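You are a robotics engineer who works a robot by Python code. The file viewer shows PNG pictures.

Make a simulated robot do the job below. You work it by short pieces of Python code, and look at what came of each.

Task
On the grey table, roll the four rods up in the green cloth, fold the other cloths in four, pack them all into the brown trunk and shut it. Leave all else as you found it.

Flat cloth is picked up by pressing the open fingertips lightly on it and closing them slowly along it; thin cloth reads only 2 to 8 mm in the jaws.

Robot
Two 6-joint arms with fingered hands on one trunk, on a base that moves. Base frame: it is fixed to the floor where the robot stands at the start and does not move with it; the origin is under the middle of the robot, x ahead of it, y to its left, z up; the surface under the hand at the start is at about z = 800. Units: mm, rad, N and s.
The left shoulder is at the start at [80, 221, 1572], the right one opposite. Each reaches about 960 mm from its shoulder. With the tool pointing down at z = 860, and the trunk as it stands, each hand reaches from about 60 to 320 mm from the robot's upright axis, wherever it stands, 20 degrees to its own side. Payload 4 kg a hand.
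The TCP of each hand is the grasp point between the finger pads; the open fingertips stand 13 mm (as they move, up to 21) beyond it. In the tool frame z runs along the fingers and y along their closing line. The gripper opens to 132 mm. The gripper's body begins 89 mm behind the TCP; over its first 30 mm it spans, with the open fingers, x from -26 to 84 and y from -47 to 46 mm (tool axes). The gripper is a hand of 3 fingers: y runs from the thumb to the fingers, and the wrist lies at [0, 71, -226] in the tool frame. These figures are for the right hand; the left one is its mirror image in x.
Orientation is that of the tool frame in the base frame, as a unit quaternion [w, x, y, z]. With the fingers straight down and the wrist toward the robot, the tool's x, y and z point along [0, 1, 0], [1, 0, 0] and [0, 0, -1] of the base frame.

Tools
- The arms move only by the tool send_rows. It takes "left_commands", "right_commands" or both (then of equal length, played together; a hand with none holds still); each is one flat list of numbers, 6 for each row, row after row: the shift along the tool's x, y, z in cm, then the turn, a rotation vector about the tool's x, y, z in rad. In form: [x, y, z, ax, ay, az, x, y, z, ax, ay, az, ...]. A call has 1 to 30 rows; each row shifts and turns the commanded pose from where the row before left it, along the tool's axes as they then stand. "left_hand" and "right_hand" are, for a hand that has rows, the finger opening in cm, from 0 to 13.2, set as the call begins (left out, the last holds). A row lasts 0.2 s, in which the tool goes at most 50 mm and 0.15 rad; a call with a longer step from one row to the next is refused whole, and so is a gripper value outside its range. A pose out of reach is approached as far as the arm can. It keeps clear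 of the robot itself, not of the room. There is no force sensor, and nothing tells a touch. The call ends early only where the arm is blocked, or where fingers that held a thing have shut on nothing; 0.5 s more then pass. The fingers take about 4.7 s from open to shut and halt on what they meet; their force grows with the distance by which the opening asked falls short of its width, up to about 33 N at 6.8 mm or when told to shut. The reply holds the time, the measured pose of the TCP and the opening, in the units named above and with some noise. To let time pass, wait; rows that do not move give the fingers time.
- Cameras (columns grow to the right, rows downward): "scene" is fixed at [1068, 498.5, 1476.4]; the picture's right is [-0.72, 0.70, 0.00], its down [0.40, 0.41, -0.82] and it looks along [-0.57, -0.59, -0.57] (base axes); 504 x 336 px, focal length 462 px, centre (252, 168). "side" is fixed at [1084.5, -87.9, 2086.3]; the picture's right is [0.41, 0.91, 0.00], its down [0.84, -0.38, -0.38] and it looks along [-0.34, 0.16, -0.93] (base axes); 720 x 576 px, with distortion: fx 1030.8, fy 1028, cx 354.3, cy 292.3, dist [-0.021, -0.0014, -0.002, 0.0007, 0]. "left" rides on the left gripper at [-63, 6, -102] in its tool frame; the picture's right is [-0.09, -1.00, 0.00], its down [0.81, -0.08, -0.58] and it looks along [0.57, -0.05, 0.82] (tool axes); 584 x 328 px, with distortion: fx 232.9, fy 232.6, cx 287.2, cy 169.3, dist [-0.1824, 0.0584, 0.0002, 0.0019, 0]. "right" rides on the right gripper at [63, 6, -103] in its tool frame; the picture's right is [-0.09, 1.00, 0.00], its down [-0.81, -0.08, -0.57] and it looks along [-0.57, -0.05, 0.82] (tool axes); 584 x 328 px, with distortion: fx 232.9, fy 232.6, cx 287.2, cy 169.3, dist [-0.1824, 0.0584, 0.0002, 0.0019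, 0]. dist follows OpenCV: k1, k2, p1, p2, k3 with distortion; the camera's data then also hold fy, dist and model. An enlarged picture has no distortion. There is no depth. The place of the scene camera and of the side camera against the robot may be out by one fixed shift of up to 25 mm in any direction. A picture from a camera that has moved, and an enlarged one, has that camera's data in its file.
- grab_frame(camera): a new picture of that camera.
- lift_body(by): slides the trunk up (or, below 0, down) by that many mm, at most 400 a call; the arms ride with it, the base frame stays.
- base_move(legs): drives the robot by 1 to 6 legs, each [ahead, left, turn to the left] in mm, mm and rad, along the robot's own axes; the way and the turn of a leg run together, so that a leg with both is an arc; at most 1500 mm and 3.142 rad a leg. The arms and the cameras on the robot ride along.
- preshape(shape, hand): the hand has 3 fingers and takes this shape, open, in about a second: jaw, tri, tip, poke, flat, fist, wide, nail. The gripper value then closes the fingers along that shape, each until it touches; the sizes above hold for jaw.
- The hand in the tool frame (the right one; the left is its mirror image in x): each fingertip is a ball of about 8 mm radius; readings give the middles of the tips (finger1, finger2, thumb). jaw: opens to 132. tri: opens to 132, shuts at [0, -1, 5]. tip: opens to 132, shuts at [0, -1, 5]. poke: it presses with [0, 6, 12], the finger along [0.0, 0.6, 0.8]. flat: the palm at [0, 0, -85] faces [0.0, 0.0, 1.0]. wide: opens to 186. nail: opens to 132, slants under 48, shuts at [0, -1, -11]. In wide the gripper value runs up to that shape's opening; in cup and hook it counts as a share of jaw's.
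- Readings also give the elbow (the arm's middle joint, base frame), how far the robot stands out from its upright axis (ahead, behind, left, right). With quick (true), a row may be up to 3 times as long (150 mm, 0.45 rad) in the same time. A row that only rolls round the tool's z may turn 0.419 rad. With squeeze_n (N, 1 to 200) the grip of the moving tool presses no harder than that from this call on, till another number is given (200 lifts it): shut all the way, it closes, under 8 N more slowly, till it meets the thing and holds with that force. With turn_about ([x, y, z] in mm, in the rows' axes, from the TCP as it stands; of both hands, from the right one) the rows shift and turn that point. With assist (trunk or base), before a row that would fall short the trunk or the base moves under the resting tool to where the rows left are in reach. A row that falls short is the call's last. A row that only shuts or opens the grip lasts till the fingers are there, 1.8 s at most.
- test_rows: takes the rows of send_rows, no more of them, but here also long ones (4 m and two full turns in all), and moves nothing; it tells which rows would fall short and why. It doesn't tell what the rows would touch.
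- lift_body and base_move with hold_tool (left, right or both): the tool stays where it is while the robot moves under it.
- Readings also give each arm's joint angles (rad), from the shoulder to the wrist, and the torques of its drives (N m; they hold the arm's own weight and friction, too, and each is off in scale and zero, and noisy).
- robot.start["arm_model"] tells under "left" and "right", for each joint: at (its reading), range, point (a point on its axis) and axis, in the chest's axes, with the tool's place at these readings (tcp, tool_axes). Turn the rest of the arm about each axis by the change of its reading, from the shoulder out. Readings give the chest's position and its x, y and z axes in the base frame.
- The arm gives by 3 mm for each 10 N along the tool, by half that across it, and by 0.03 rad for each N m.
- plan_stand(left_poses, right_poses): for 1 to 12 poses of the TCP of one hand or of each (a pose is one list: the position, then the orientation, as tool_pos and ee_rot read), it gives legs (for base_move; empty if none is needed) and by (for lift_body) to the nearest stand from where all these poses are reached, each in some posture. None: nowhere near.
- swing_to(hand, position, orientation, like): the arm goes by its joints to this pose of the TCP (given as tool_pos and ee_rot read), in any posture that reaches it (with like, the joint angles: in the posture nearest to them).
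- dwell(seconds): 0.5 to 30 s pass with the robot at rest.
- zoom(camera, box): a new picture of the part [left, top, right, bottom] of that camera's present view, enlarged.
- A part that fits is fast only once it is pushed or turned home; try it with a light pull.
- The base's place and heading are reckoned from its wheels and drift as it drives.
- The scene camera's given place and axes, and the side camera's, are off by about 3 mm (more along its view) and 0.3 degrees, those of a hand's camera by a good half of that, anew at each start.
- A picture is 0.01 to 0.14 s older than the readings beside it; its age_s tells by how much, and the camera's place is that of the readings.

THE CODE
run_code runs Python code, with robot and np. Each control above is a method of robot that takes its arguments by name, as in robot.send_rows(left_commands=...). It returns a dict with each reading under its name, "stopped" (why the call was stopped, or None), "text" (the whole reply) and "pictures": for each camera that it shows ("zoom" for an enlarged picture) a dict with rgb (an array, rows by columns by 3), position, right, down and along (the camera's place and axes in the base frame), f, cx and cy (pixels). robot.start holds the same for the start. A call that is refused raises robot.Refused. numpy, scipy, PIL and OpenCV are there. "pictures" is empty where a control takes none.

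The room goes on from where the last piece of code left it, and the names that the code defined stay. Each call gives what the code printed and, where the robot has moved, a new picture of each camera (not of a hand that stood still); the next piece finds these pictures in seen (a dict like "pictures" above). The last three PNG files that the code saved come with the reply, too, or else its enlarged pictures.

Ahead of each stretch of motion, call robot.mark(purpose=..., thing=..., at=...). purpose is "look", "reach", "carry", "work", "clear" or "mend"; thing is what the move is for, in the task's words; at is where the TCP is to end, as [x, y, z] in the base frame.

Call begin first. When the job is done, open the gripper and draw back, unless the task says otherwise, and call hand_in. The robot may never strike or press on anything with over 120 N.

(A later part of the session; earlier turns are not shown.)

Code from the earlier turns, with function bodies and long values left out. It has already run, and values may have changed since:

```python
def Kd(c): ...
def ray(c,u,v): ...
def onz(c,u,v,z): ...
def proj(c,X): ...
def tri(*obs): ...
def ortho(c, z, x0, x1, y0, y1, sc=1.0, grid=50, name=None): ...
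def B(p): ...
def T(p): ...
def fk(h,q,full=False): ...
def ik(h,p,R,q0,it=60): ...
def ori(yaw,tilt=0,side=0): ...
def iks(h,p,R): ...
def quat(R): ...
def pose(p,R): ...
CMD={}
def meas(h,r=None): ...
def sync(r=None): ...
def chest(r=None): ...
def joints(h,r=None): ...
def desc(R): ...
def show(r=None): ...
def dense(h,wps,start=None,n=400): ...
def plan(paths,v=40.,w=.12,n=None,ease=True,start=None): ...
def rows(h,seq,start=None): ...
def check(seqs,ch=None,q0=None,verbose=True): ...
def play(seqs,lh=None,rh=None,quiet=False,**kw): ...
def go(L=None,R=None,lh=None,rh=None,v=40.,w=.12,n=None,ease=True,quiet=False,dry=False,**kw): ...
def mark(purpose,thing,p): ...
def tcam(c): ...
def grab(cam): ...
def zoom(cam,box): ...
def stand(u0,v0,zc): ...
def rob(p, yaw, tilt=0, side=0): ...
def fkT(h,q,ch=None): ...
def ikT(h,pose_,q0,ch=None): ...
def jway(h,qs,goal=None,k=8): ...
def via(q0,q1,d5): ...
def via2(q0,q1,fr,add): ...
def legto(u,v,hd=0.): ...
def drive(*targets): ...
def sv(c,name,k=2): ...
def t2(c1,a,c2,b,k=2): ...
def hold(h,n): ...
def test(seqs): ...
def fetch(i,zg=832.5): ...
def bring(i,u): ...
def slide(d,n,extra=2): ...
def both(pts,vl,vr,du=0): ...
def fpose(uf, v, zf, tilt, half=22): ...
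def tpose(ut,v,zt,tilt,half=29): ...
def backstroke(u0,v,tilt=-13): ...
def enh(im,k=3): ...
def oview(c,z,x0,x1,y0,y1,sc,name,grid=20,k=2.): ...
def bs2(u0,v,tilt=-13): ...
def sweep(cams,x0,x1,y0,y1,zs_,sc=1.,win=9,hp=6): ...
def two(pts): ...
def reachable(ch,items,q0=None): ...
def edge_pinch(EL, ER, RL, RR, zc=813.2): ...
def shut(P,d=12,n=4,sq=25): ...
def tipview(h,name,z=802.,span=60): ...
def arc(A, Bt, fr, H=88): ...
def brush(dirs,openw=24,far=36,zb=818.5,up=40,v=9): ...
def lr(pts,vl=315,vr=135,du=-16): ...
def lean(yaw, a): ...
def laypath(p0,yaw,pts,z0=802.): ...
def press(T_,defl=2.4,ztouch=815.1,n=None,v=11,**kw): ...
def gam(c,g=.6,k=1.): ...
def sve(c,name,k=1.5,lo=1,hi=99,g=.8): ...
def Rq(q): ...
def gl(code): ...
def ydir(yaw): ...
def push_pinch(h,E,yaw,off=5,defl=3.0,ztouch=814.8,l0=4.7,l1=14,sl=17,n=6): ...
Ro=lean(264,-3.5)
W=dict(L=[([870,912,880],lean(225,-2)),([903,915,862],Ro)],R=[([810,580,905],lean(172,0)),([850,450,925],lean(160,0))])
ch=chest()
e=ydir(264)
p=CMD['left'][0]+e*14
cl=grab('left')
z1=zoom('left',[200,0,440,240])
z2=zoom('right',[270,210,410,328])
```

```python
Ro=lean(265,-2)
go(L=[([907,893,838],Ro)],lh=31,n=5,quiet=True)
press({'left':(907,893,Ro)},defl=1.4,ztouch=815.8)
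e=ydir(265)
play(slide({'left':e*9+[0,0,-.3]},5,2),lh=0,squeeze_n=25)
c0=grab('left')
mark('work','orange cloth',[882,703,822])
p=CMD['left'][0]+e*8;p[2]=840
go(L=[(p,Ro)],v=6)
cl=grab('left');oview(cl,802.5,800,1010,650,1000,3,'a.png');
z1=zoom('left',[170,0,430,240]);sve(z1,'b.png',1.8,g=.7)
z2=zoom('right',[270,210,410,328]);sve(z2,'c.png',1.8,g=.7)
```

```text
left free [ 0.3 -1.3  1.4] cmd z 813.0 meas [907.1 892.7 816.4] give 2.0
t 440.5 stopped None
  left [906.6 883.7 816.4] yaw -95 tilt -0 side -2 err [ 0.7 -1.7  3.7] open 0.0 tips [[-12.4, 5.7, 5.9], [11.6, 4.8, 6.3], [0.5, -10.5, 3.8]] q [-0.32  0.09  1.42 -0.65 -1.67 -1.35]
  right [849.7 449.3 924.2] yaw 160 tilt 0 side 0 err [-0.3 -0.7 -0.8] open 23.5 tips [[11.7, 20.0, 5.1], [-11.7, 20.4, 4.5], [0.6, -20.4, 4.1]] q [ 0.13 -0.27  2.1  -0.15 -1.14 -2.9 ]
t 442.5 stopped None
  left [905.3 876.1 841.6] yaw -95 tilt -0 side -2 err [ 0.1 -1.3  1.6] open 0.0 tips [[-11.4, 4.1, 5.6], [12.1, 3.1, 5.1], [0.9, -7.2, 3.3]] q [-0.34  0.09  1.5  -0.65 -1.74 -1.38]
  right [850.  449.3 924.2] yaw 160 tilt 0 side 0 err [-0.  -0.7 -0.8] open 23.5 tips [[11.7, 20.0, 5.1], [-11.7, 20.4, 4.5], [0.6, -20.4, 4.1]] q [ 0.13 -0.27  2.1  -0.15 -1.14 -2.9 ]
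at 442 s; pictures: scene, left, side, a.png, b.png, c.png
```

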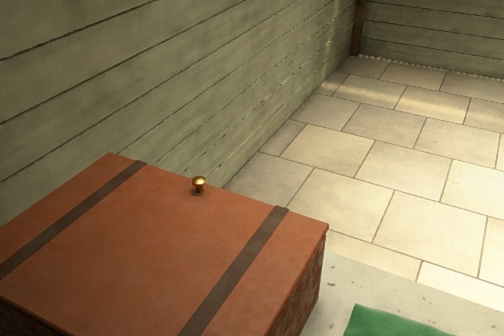

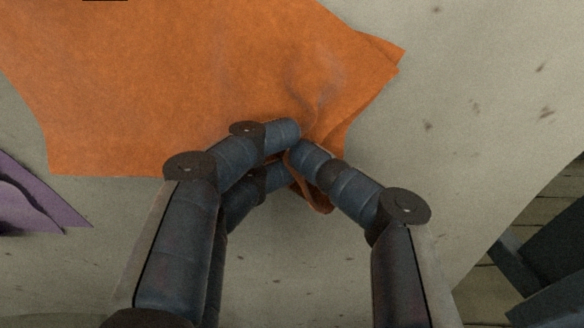

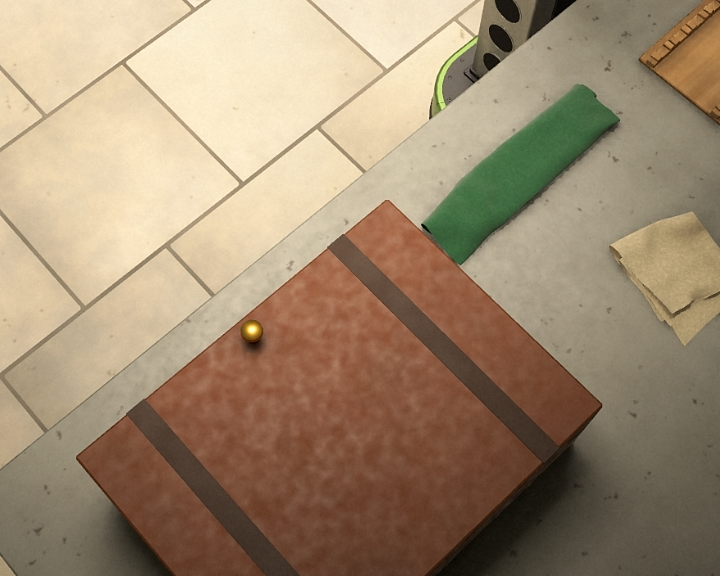

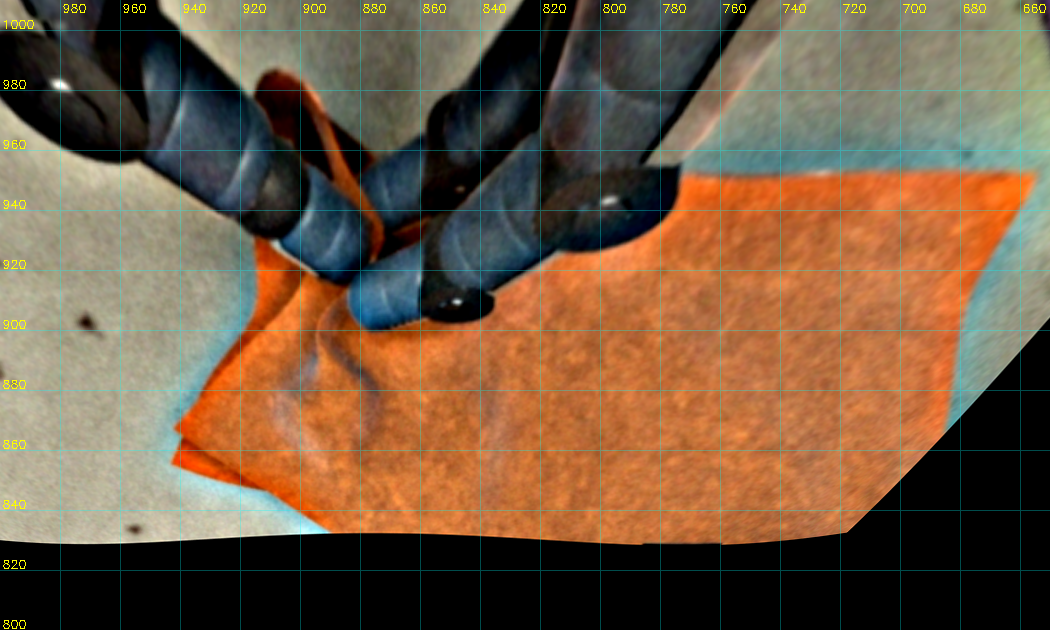

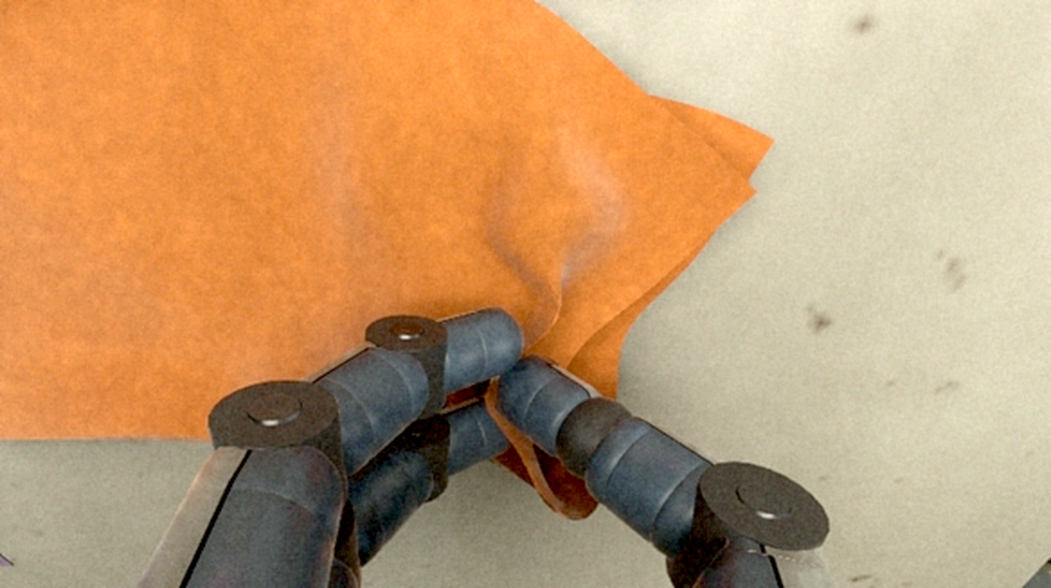

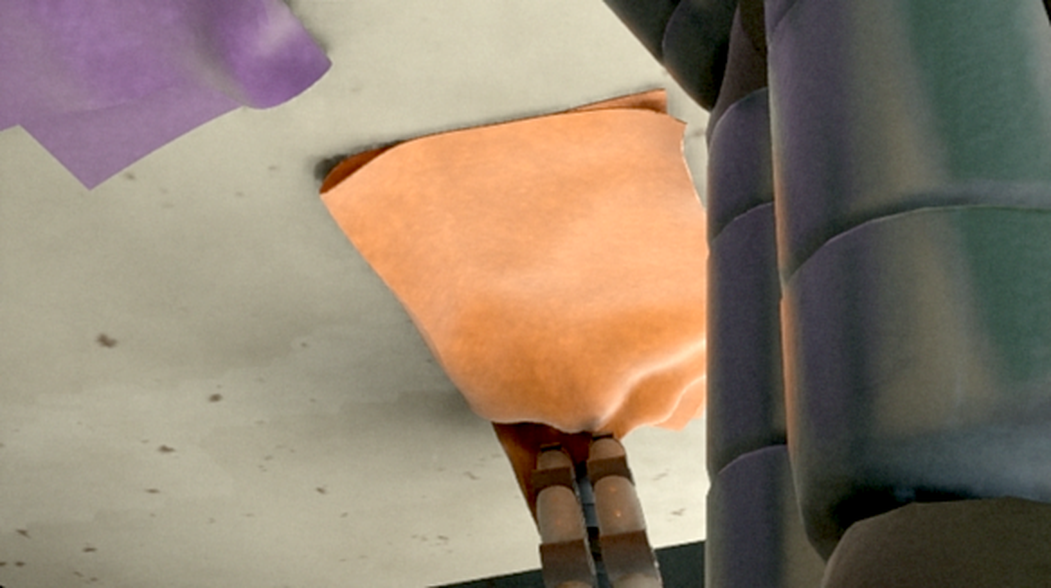

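```python
mark('mend','orange cloth',[906,888,824])
go(L=[([905,872,821],Ro)],v=7,quiet=True)
play(slide({'left':[0,0,4]},2,1),lh=14,quiet=True)
go(L=[([905,875,842],Ro),([905,888,850],Ro)],lh=34,n=6)
cl=grab('left');oview(cl,803,800,1010,780,1000,4,'a.png');
z1=zoom('left',[200,0,440,240]);sve(z1,'b.png',1.8,g=.7)
z2=zoom('right',[270,210,410,328]);sve(z2,'c.png',1.8,g=.7)
```

```text
t 447.1 stopped None
  left [904.9 887.1 850.8] yaw -95 tilt -0 side -2 err [-0.1 -0.9  0.8] open 35.0 tips [[-12.5, 24.7, 5.0], [11.8, 25.5, 5.3], [-0.2, -26.1, 4.0]] q [-0.31  0.07  1.54 -0.65 -1.75 -1.42]
  right [849.9 449.4 924.2] yaw 160 tilt 0 side 0 err [-0.1 -0.6 -0.8] open 23.5 tips [[11.7, 20.0, 5.1], [-11.7, 20.4, 4.5], [0.6, -20.4, 4.1]] q [ 0.13 -0.27  2.1  -0.15 -1.14 -2.9 ]
at 447 s; pictures: scene, left, side, a.png, b.png, c.png
```

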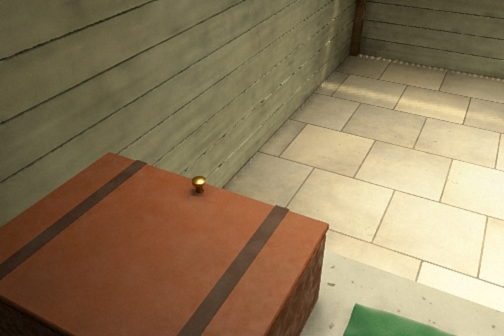

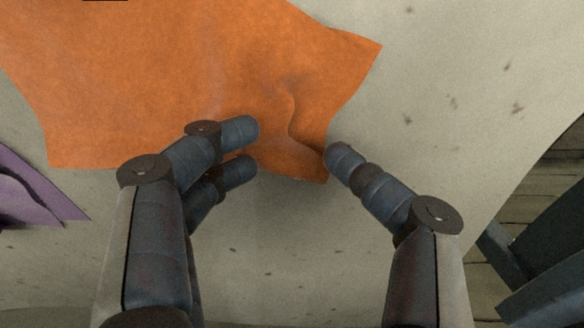

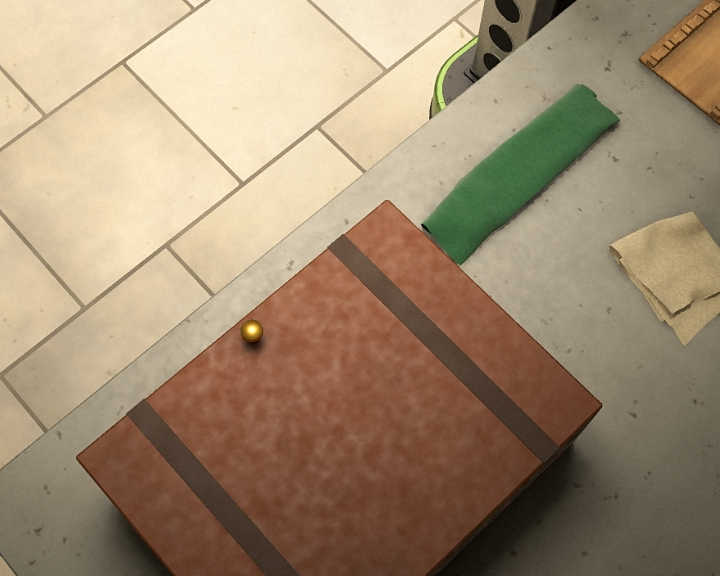

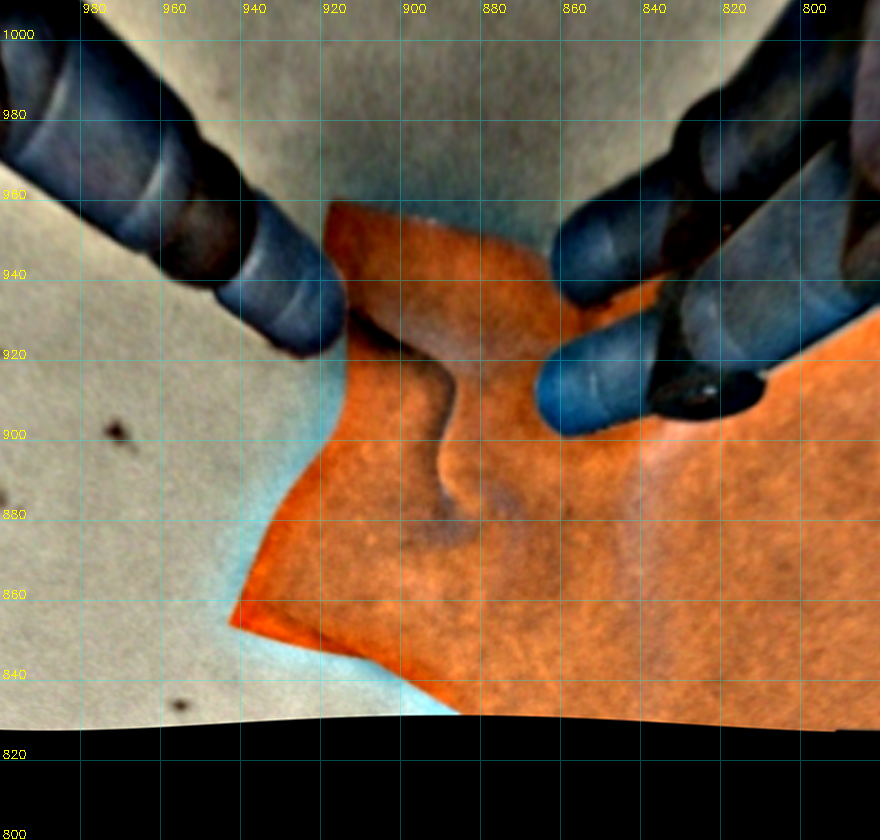

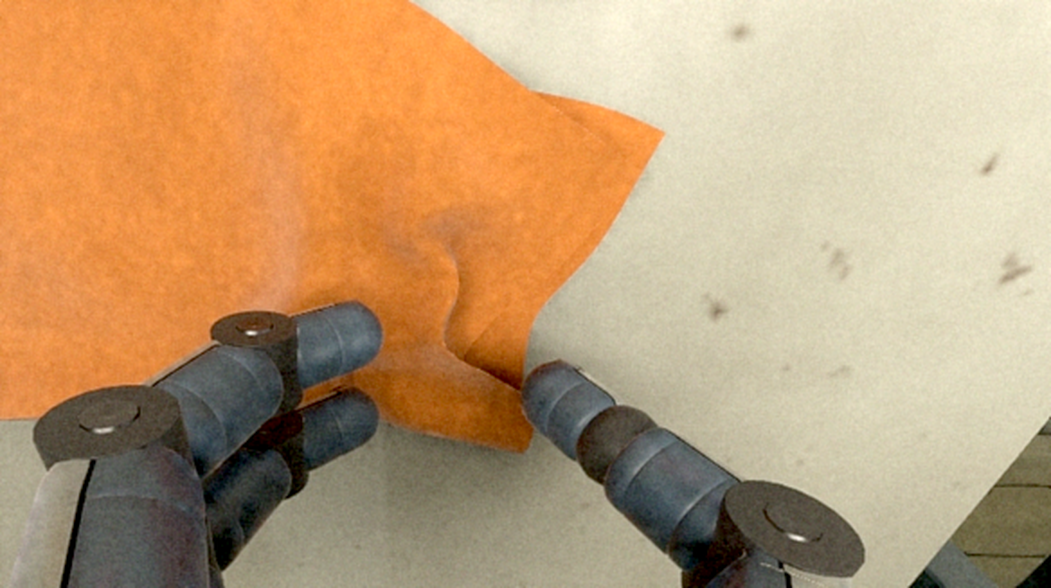

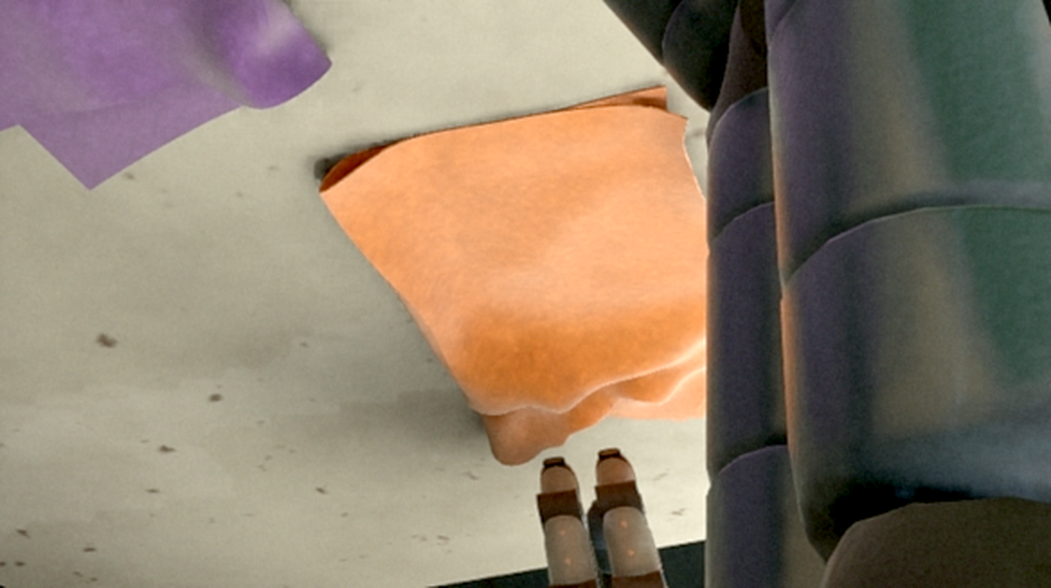

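```python
Ro=lean(265,-3)
press({'left':(905.7,885.3,Ro)},defl=1.8,ztouch=816.0)
play(slide({'left':e*18+[0,0,-.4]},13,2),lh=0,squeeze_n=7)
cl=grab('left');oview(cl,803,800,1010,780,1000,4,'a.png');
z1=zoom('left',[190,0,430,260]);sve(z1,'b.png',1.8,g=.7)
```

```text
left free [-0.1 -0.9  0.8] cmd z 813.4 meas [906.  885.6 815.9] give 1.7
t 451.7 stopped None
  left [905.2 868.  816.1] yaw -95 tilt -0 side -3 err [ 1.  -0.2  3.1] open 0.0 tips [[-11.8, 2.3, 5.4], [11.5, 5.2, 5.0], [-0.3, -13.0, 4.0]] q [-0.35  0.1   1.41 -0.63 -1.68 -1.33]
  right [849.7 449.4 924.4] yaw 160 tilt 0 side 0 err [-0.3 -0.6 -0.6] open 23.5 tips [[11.7, 20.0, 5.1], [-11.7, 20.4, 4.5], [0.6, -20.4, 4.1]] q [ 0.13 -0.27  2.1  -0.15 -1.14 -2.9 ]
at 452 s; pictures: scene, left, side, a.png, b.png
```

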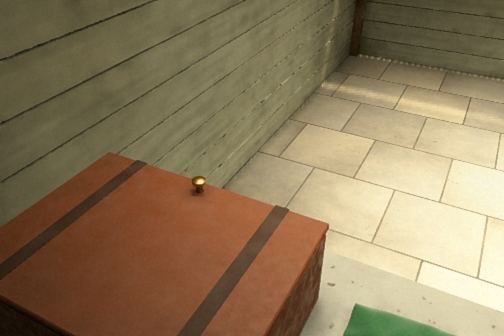

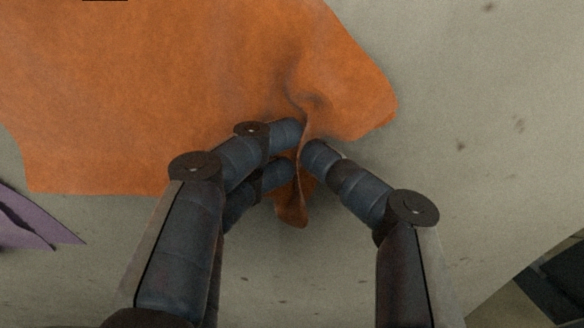

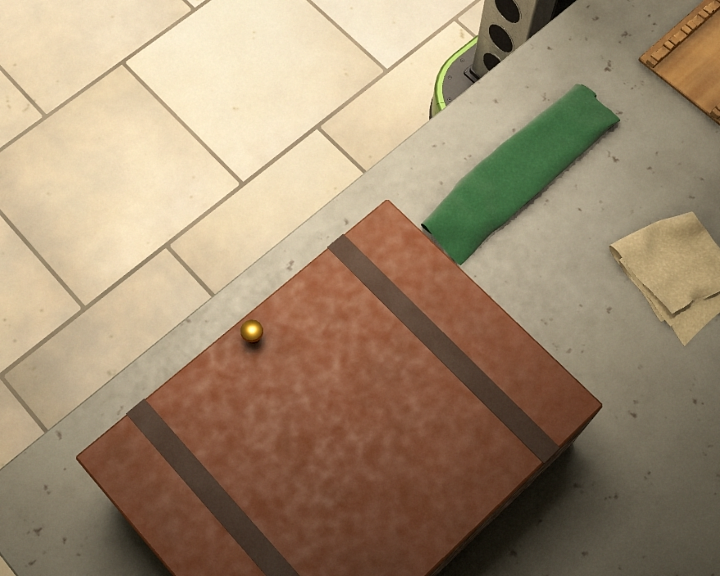

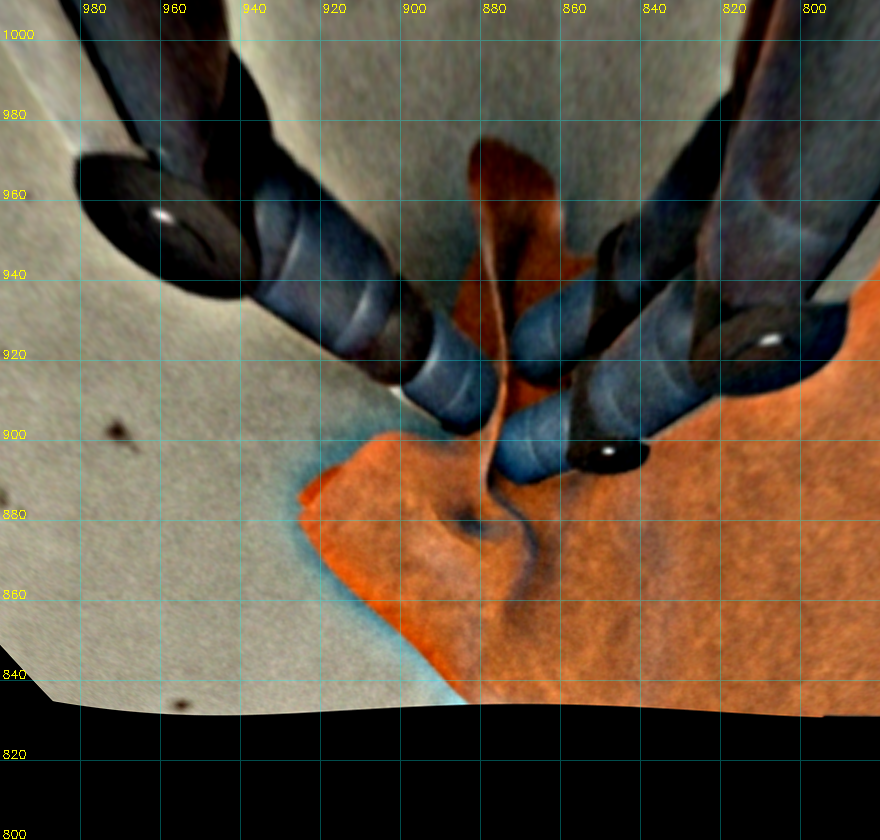

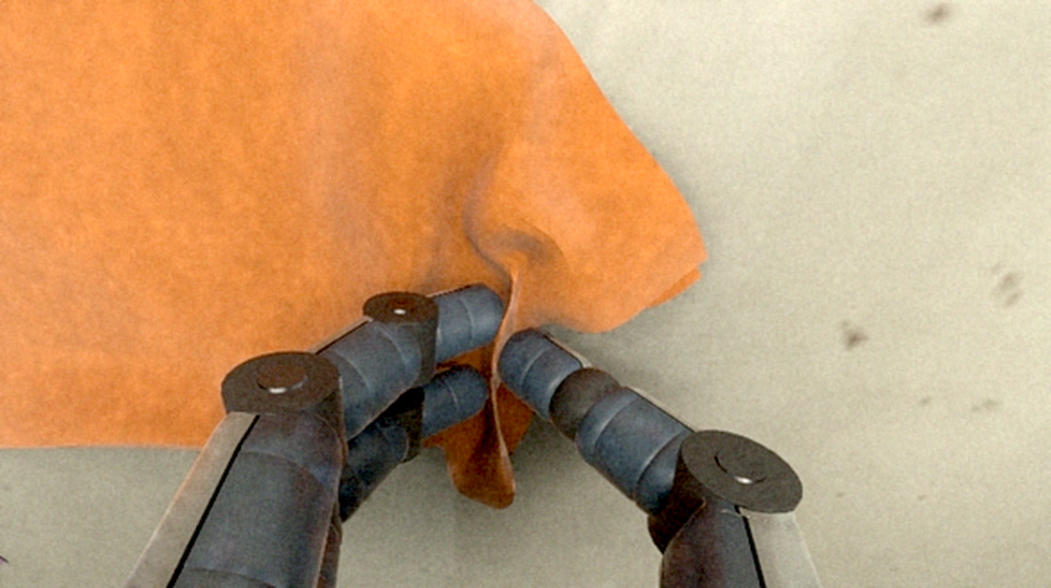

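```python
play(hold('left',3),lh=0,squeeze_n=25,quiet=True)
mark('work','orange cloth',[882,712,822])
p=CMD['left'][0]+e*12;p[2]=848
go(L=[(p,Ro)],v=7)
cl=grab('left');oview(cl,803,800,1010,780,1000,4,'a.png');
z1=zoom('left',[190,0,430,260]);sve(z1,'b.png',1.8,g=.7)
z2=zoom('right',[270,210,410,328]);sve(z2,'c.png',1.8,g=.7)
```

```text
t 454.5 stopped None
  left [902.9 855.4 849. ] yaw -95 tilt -0 side -3 err [-0.2 -0.9  1. ] open 0.5 tips [[-11.8, 2.3, 5.4], [12.3, 4.1, 4.8], [-0.3, -12.2, 3.3]] q [-0.38  0.1   1.52 -0.63 -1.78 -1.36]
  right [849.9 449.4 924.2] yaw 160 tilt 0 side 0 err [-0.1 -0.6 -0.8] open 23.5 tips [[11.7, 20.0, 5.1], [-11.7, 20.4, 4.5], [0.6, -20.4, 4.1]] q [ 0.13 -0.27  2.1  -0.15 -1.14 -2.9 ]
at 455 s; pictures: scene, left, side, a.png, b.png, c.png
```

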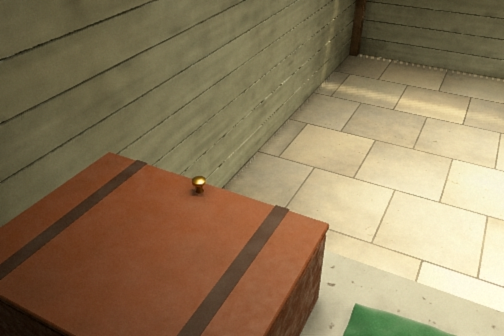

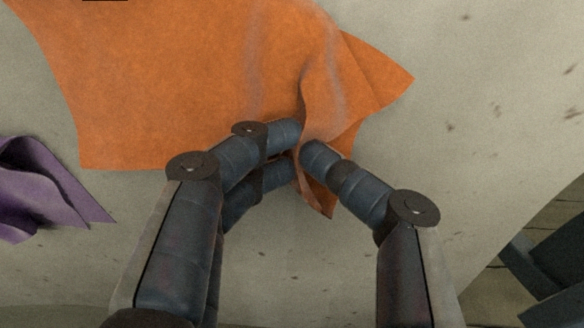

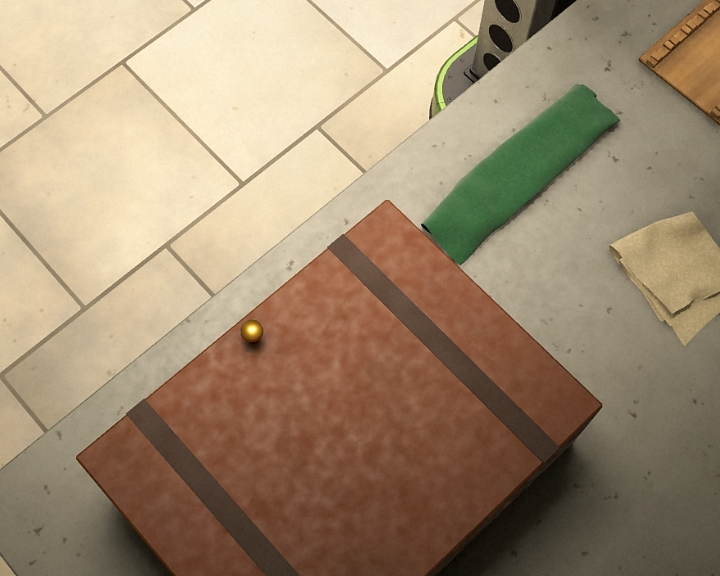

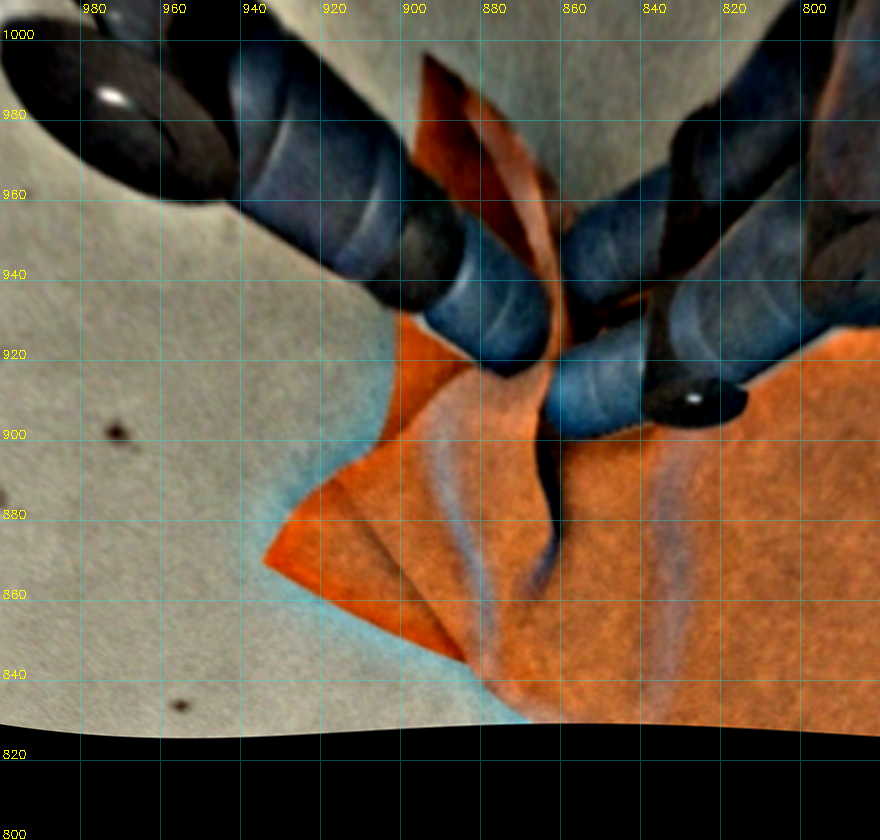

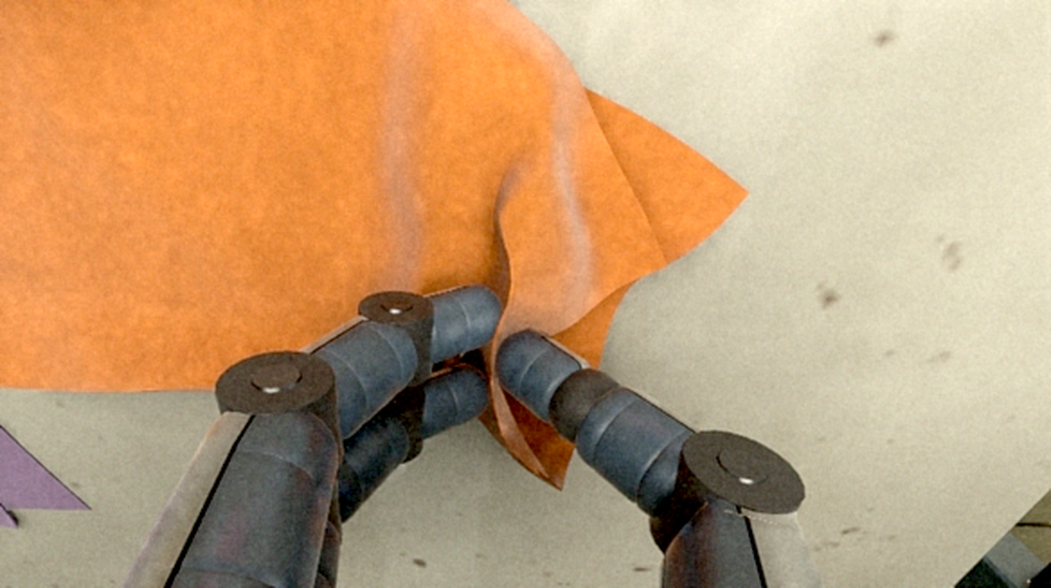

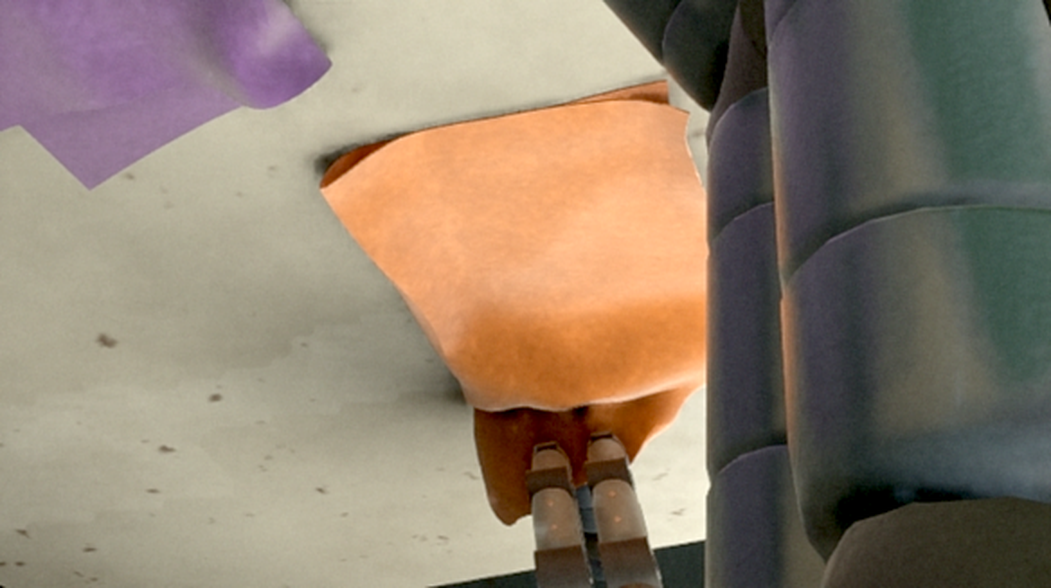

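```python
Ro2=lean(260,-1)
W=dict(L=[([902,805,866],lean(263,-2)),([900,755,852],Ro2),([899,730,832],Ro2)])
go(**W,v=14,dry=True)
go(**W,v=14)
cl=grab('left');oview(cl,803,780,1000,620,900,3.6,'a.png');
z1=zoom('left',[150,0,500,260]);sve(z1,'b.png',1.8,g=.7)
z2=zoom('right',[270,200,410,318]);sve(z2,'c.png',1.8,g=.7)
```

```text
left 12 rows; ik err 0.0 margins [1.22 1.26 1.06 2.22 0.15 1.64] max dq 0.05 end [-0.64  0.28  1.22 -0.61 -1.8  -1.15]
t 457.6 stopped None
  left [899.7 728.5 832.9] yaw -100 tilt -0 side -1 err [ 0.7 -1.5  0.9] open 0.5 tips [[-11.8, 2.3, 5.4], [12.3, 4.1, 4.8], [-0.3, -12.2, 3.3]] q [-0.65  0.27  1.24 -0.61 -1.81 -1.15]
  right [849.5 448.7 924.3] yaw 160 tilt 0 side 0 err [-0.5 -1.3 -0.7] open 23.5 tips [[11.7, 20.0, 5.1], [-11.7, 20.4, 4.5], [0.6, -20.4, 4.1]] q [ 0.13 -0.27  2.1  -0.15 -1.14 -2.91]
at 458 s; pictures: scene, left, side, a.png, b.png, c.png
```

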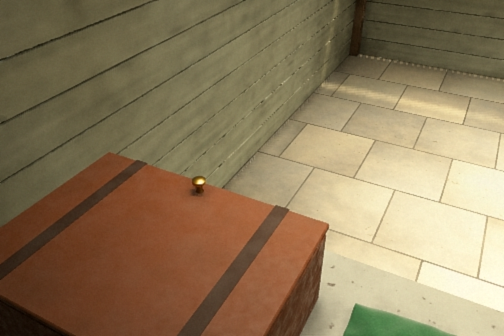

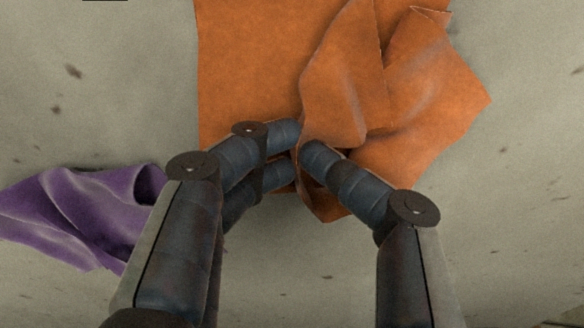

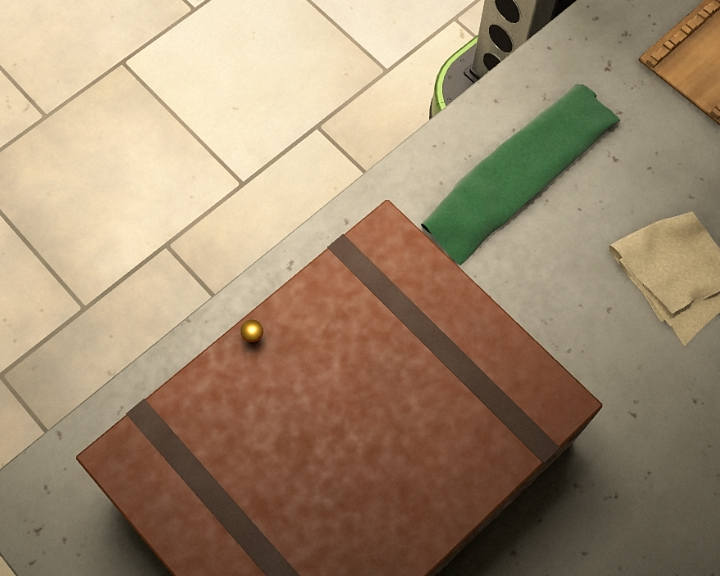

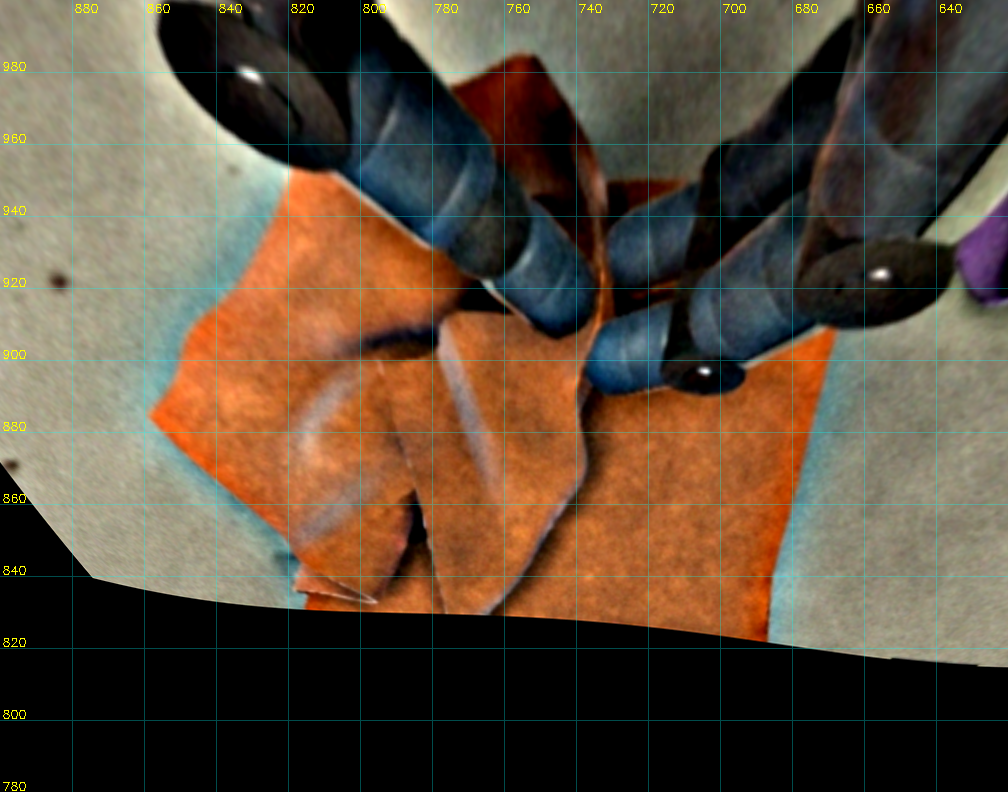

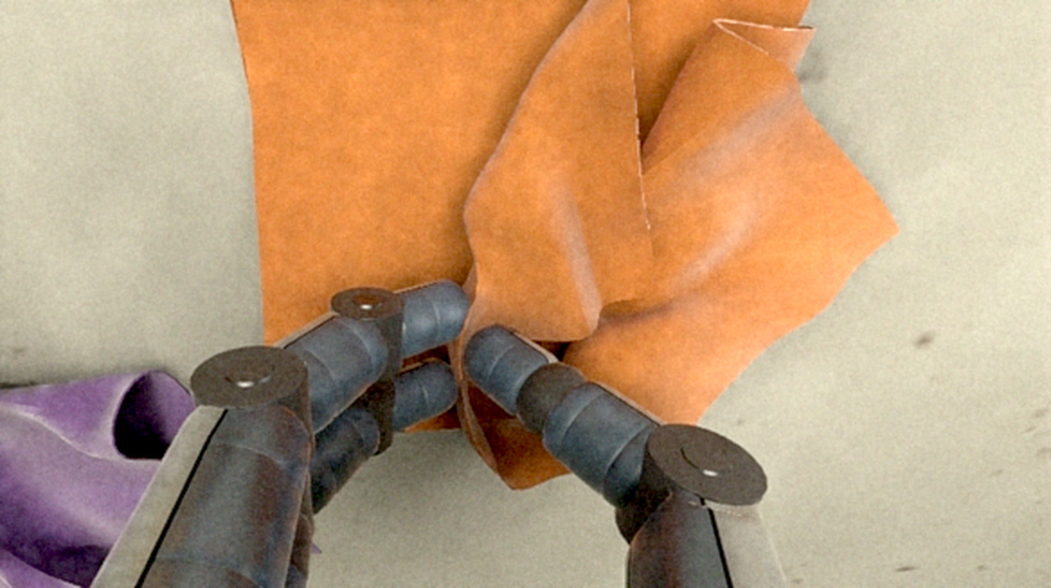

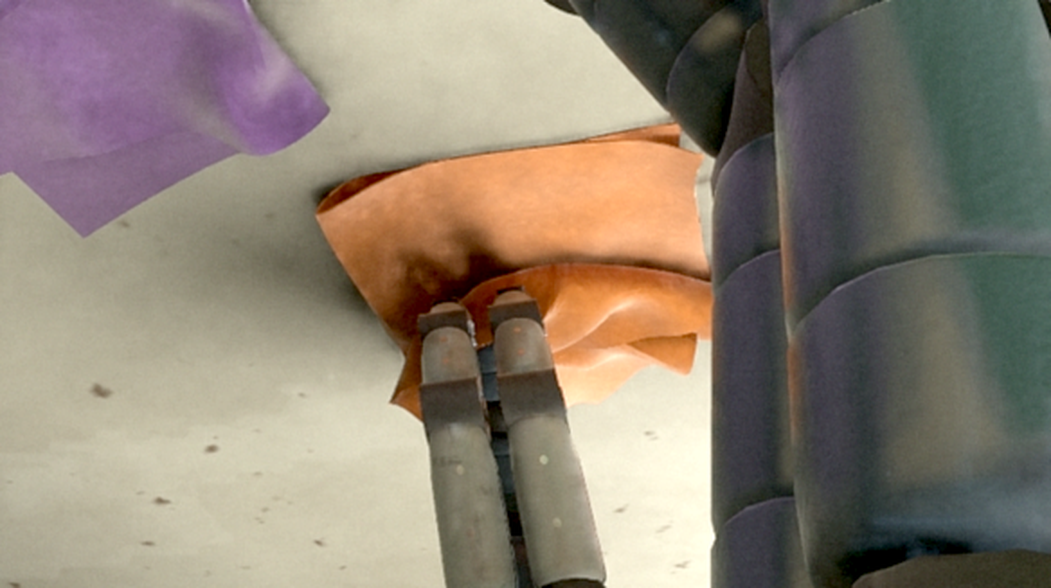

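```python
go(L=[([899,719,823],Ro2)],v=7,quiet=True)
e=ydir(260)
play(slide({'left':e*4},6,1),lh=40,quiet=True)
cl=grab('left');sve(cl,'b.png',2,g=.7)
oview(cl,806,780,1000,620,900,3.6,'a.png');
z2=zoom('right',[270,200,410,318]);sve(z2,'c.png',1.8,g=.7)
```

```text
at 461 s; pictures: scene, left, side, b.png, a.png, c.png
```

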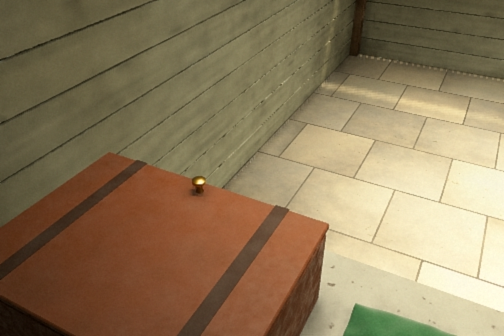

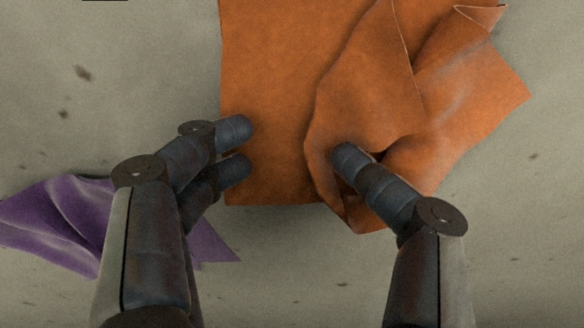

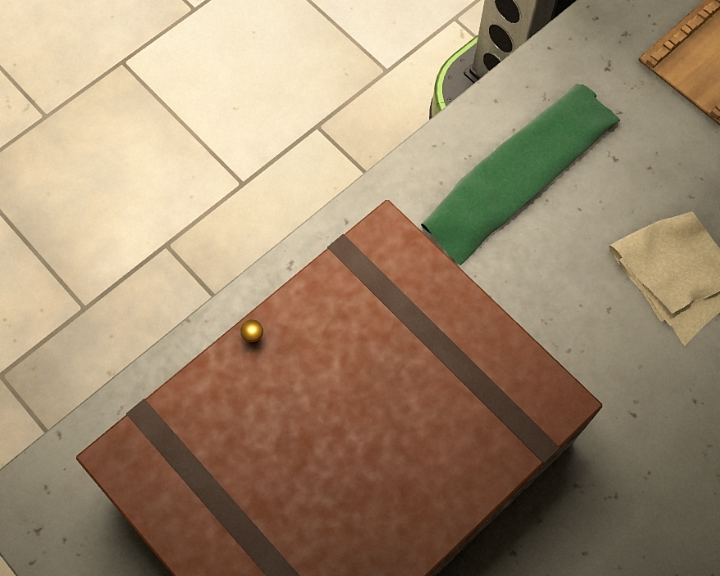

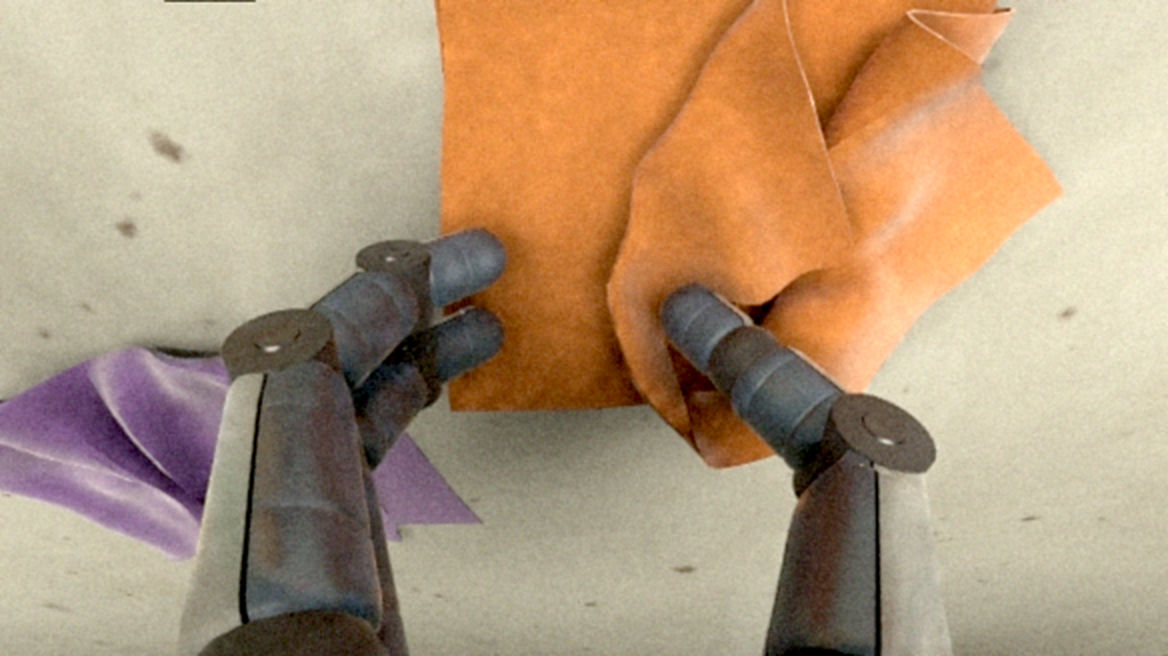

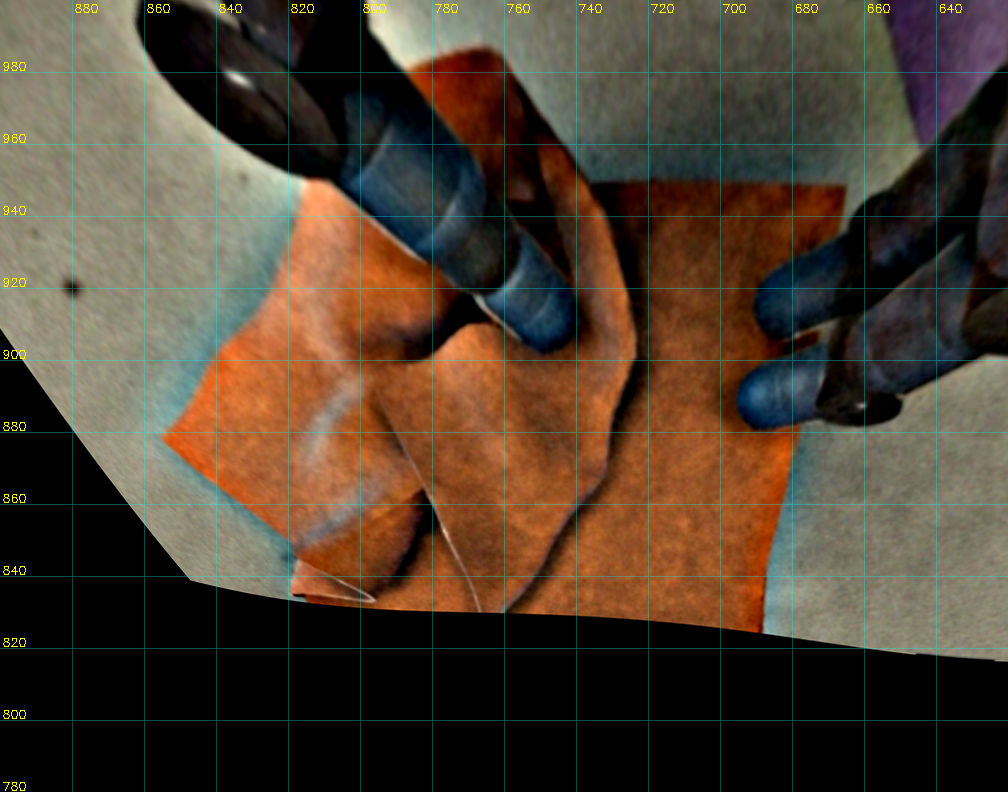

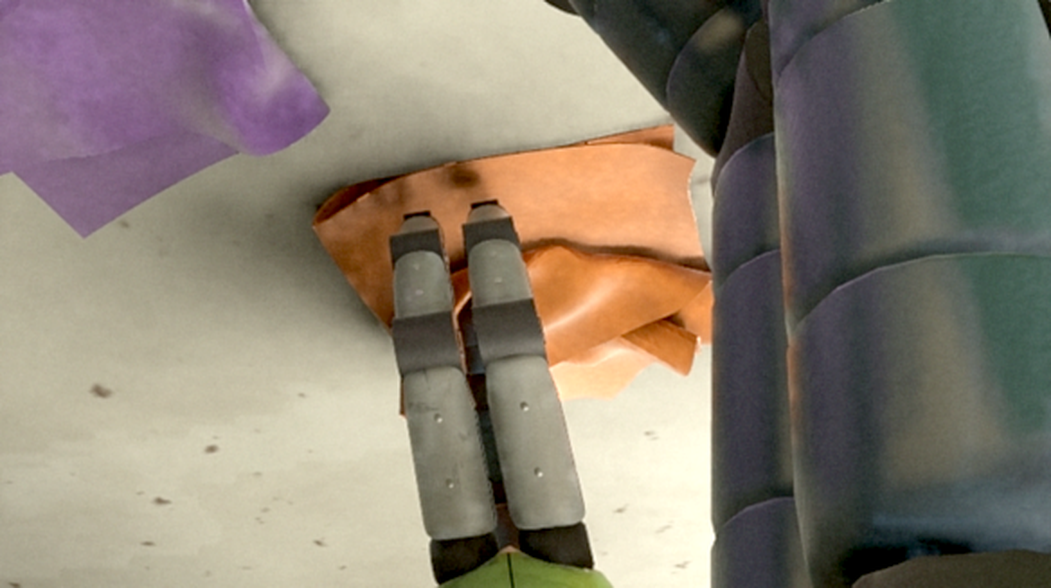

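```python
mark('reach','orange cloth',[880,776,819])
Rc=lean(238,-1.5)
W=dict(L=[([898,718,850],Ro2),([888,750,866],lean(250,-1)),([880,776,862],Rc)])
go(**W,v=16,lh=18)
cl=grab('left');sve(cl,'b.png',2,g=.7)
oview(cl,810,780,1000,620,900,3.6,'a.png');
z2=zoom('right',[270,200,410,318]);sve(z2,'c.png',1.8,g=.7)
```

```text
t 463.4 stopped None
  left [879.8 774.  863.4] yaw -122 tilt -1 side -1 err [-0.2 -2.   1.4] open 17.5 tips [[-11.8, 16.5, 5.1], [11.4, 16.6, 4.5], [1.2, -18.0, 4.1]] q [-0.6   0.07  1.58 -0.68 -1.67 -1.58]
  right [849.5 449.  924.3] yaw 160 tilt 0 side 0 err [-0.5 -1.  -0.7] open 23.5 tips [[11.7, 20.0, 5.1], [-11.7, 20.4, 4.5], [0.6, -20.4, 4.1]] q [ 0.13 -0.27  2.1  -0.15 -1.14 -2.91]
at 463 s; pictures: scene, left, side, b.png, a.png, c.png
```

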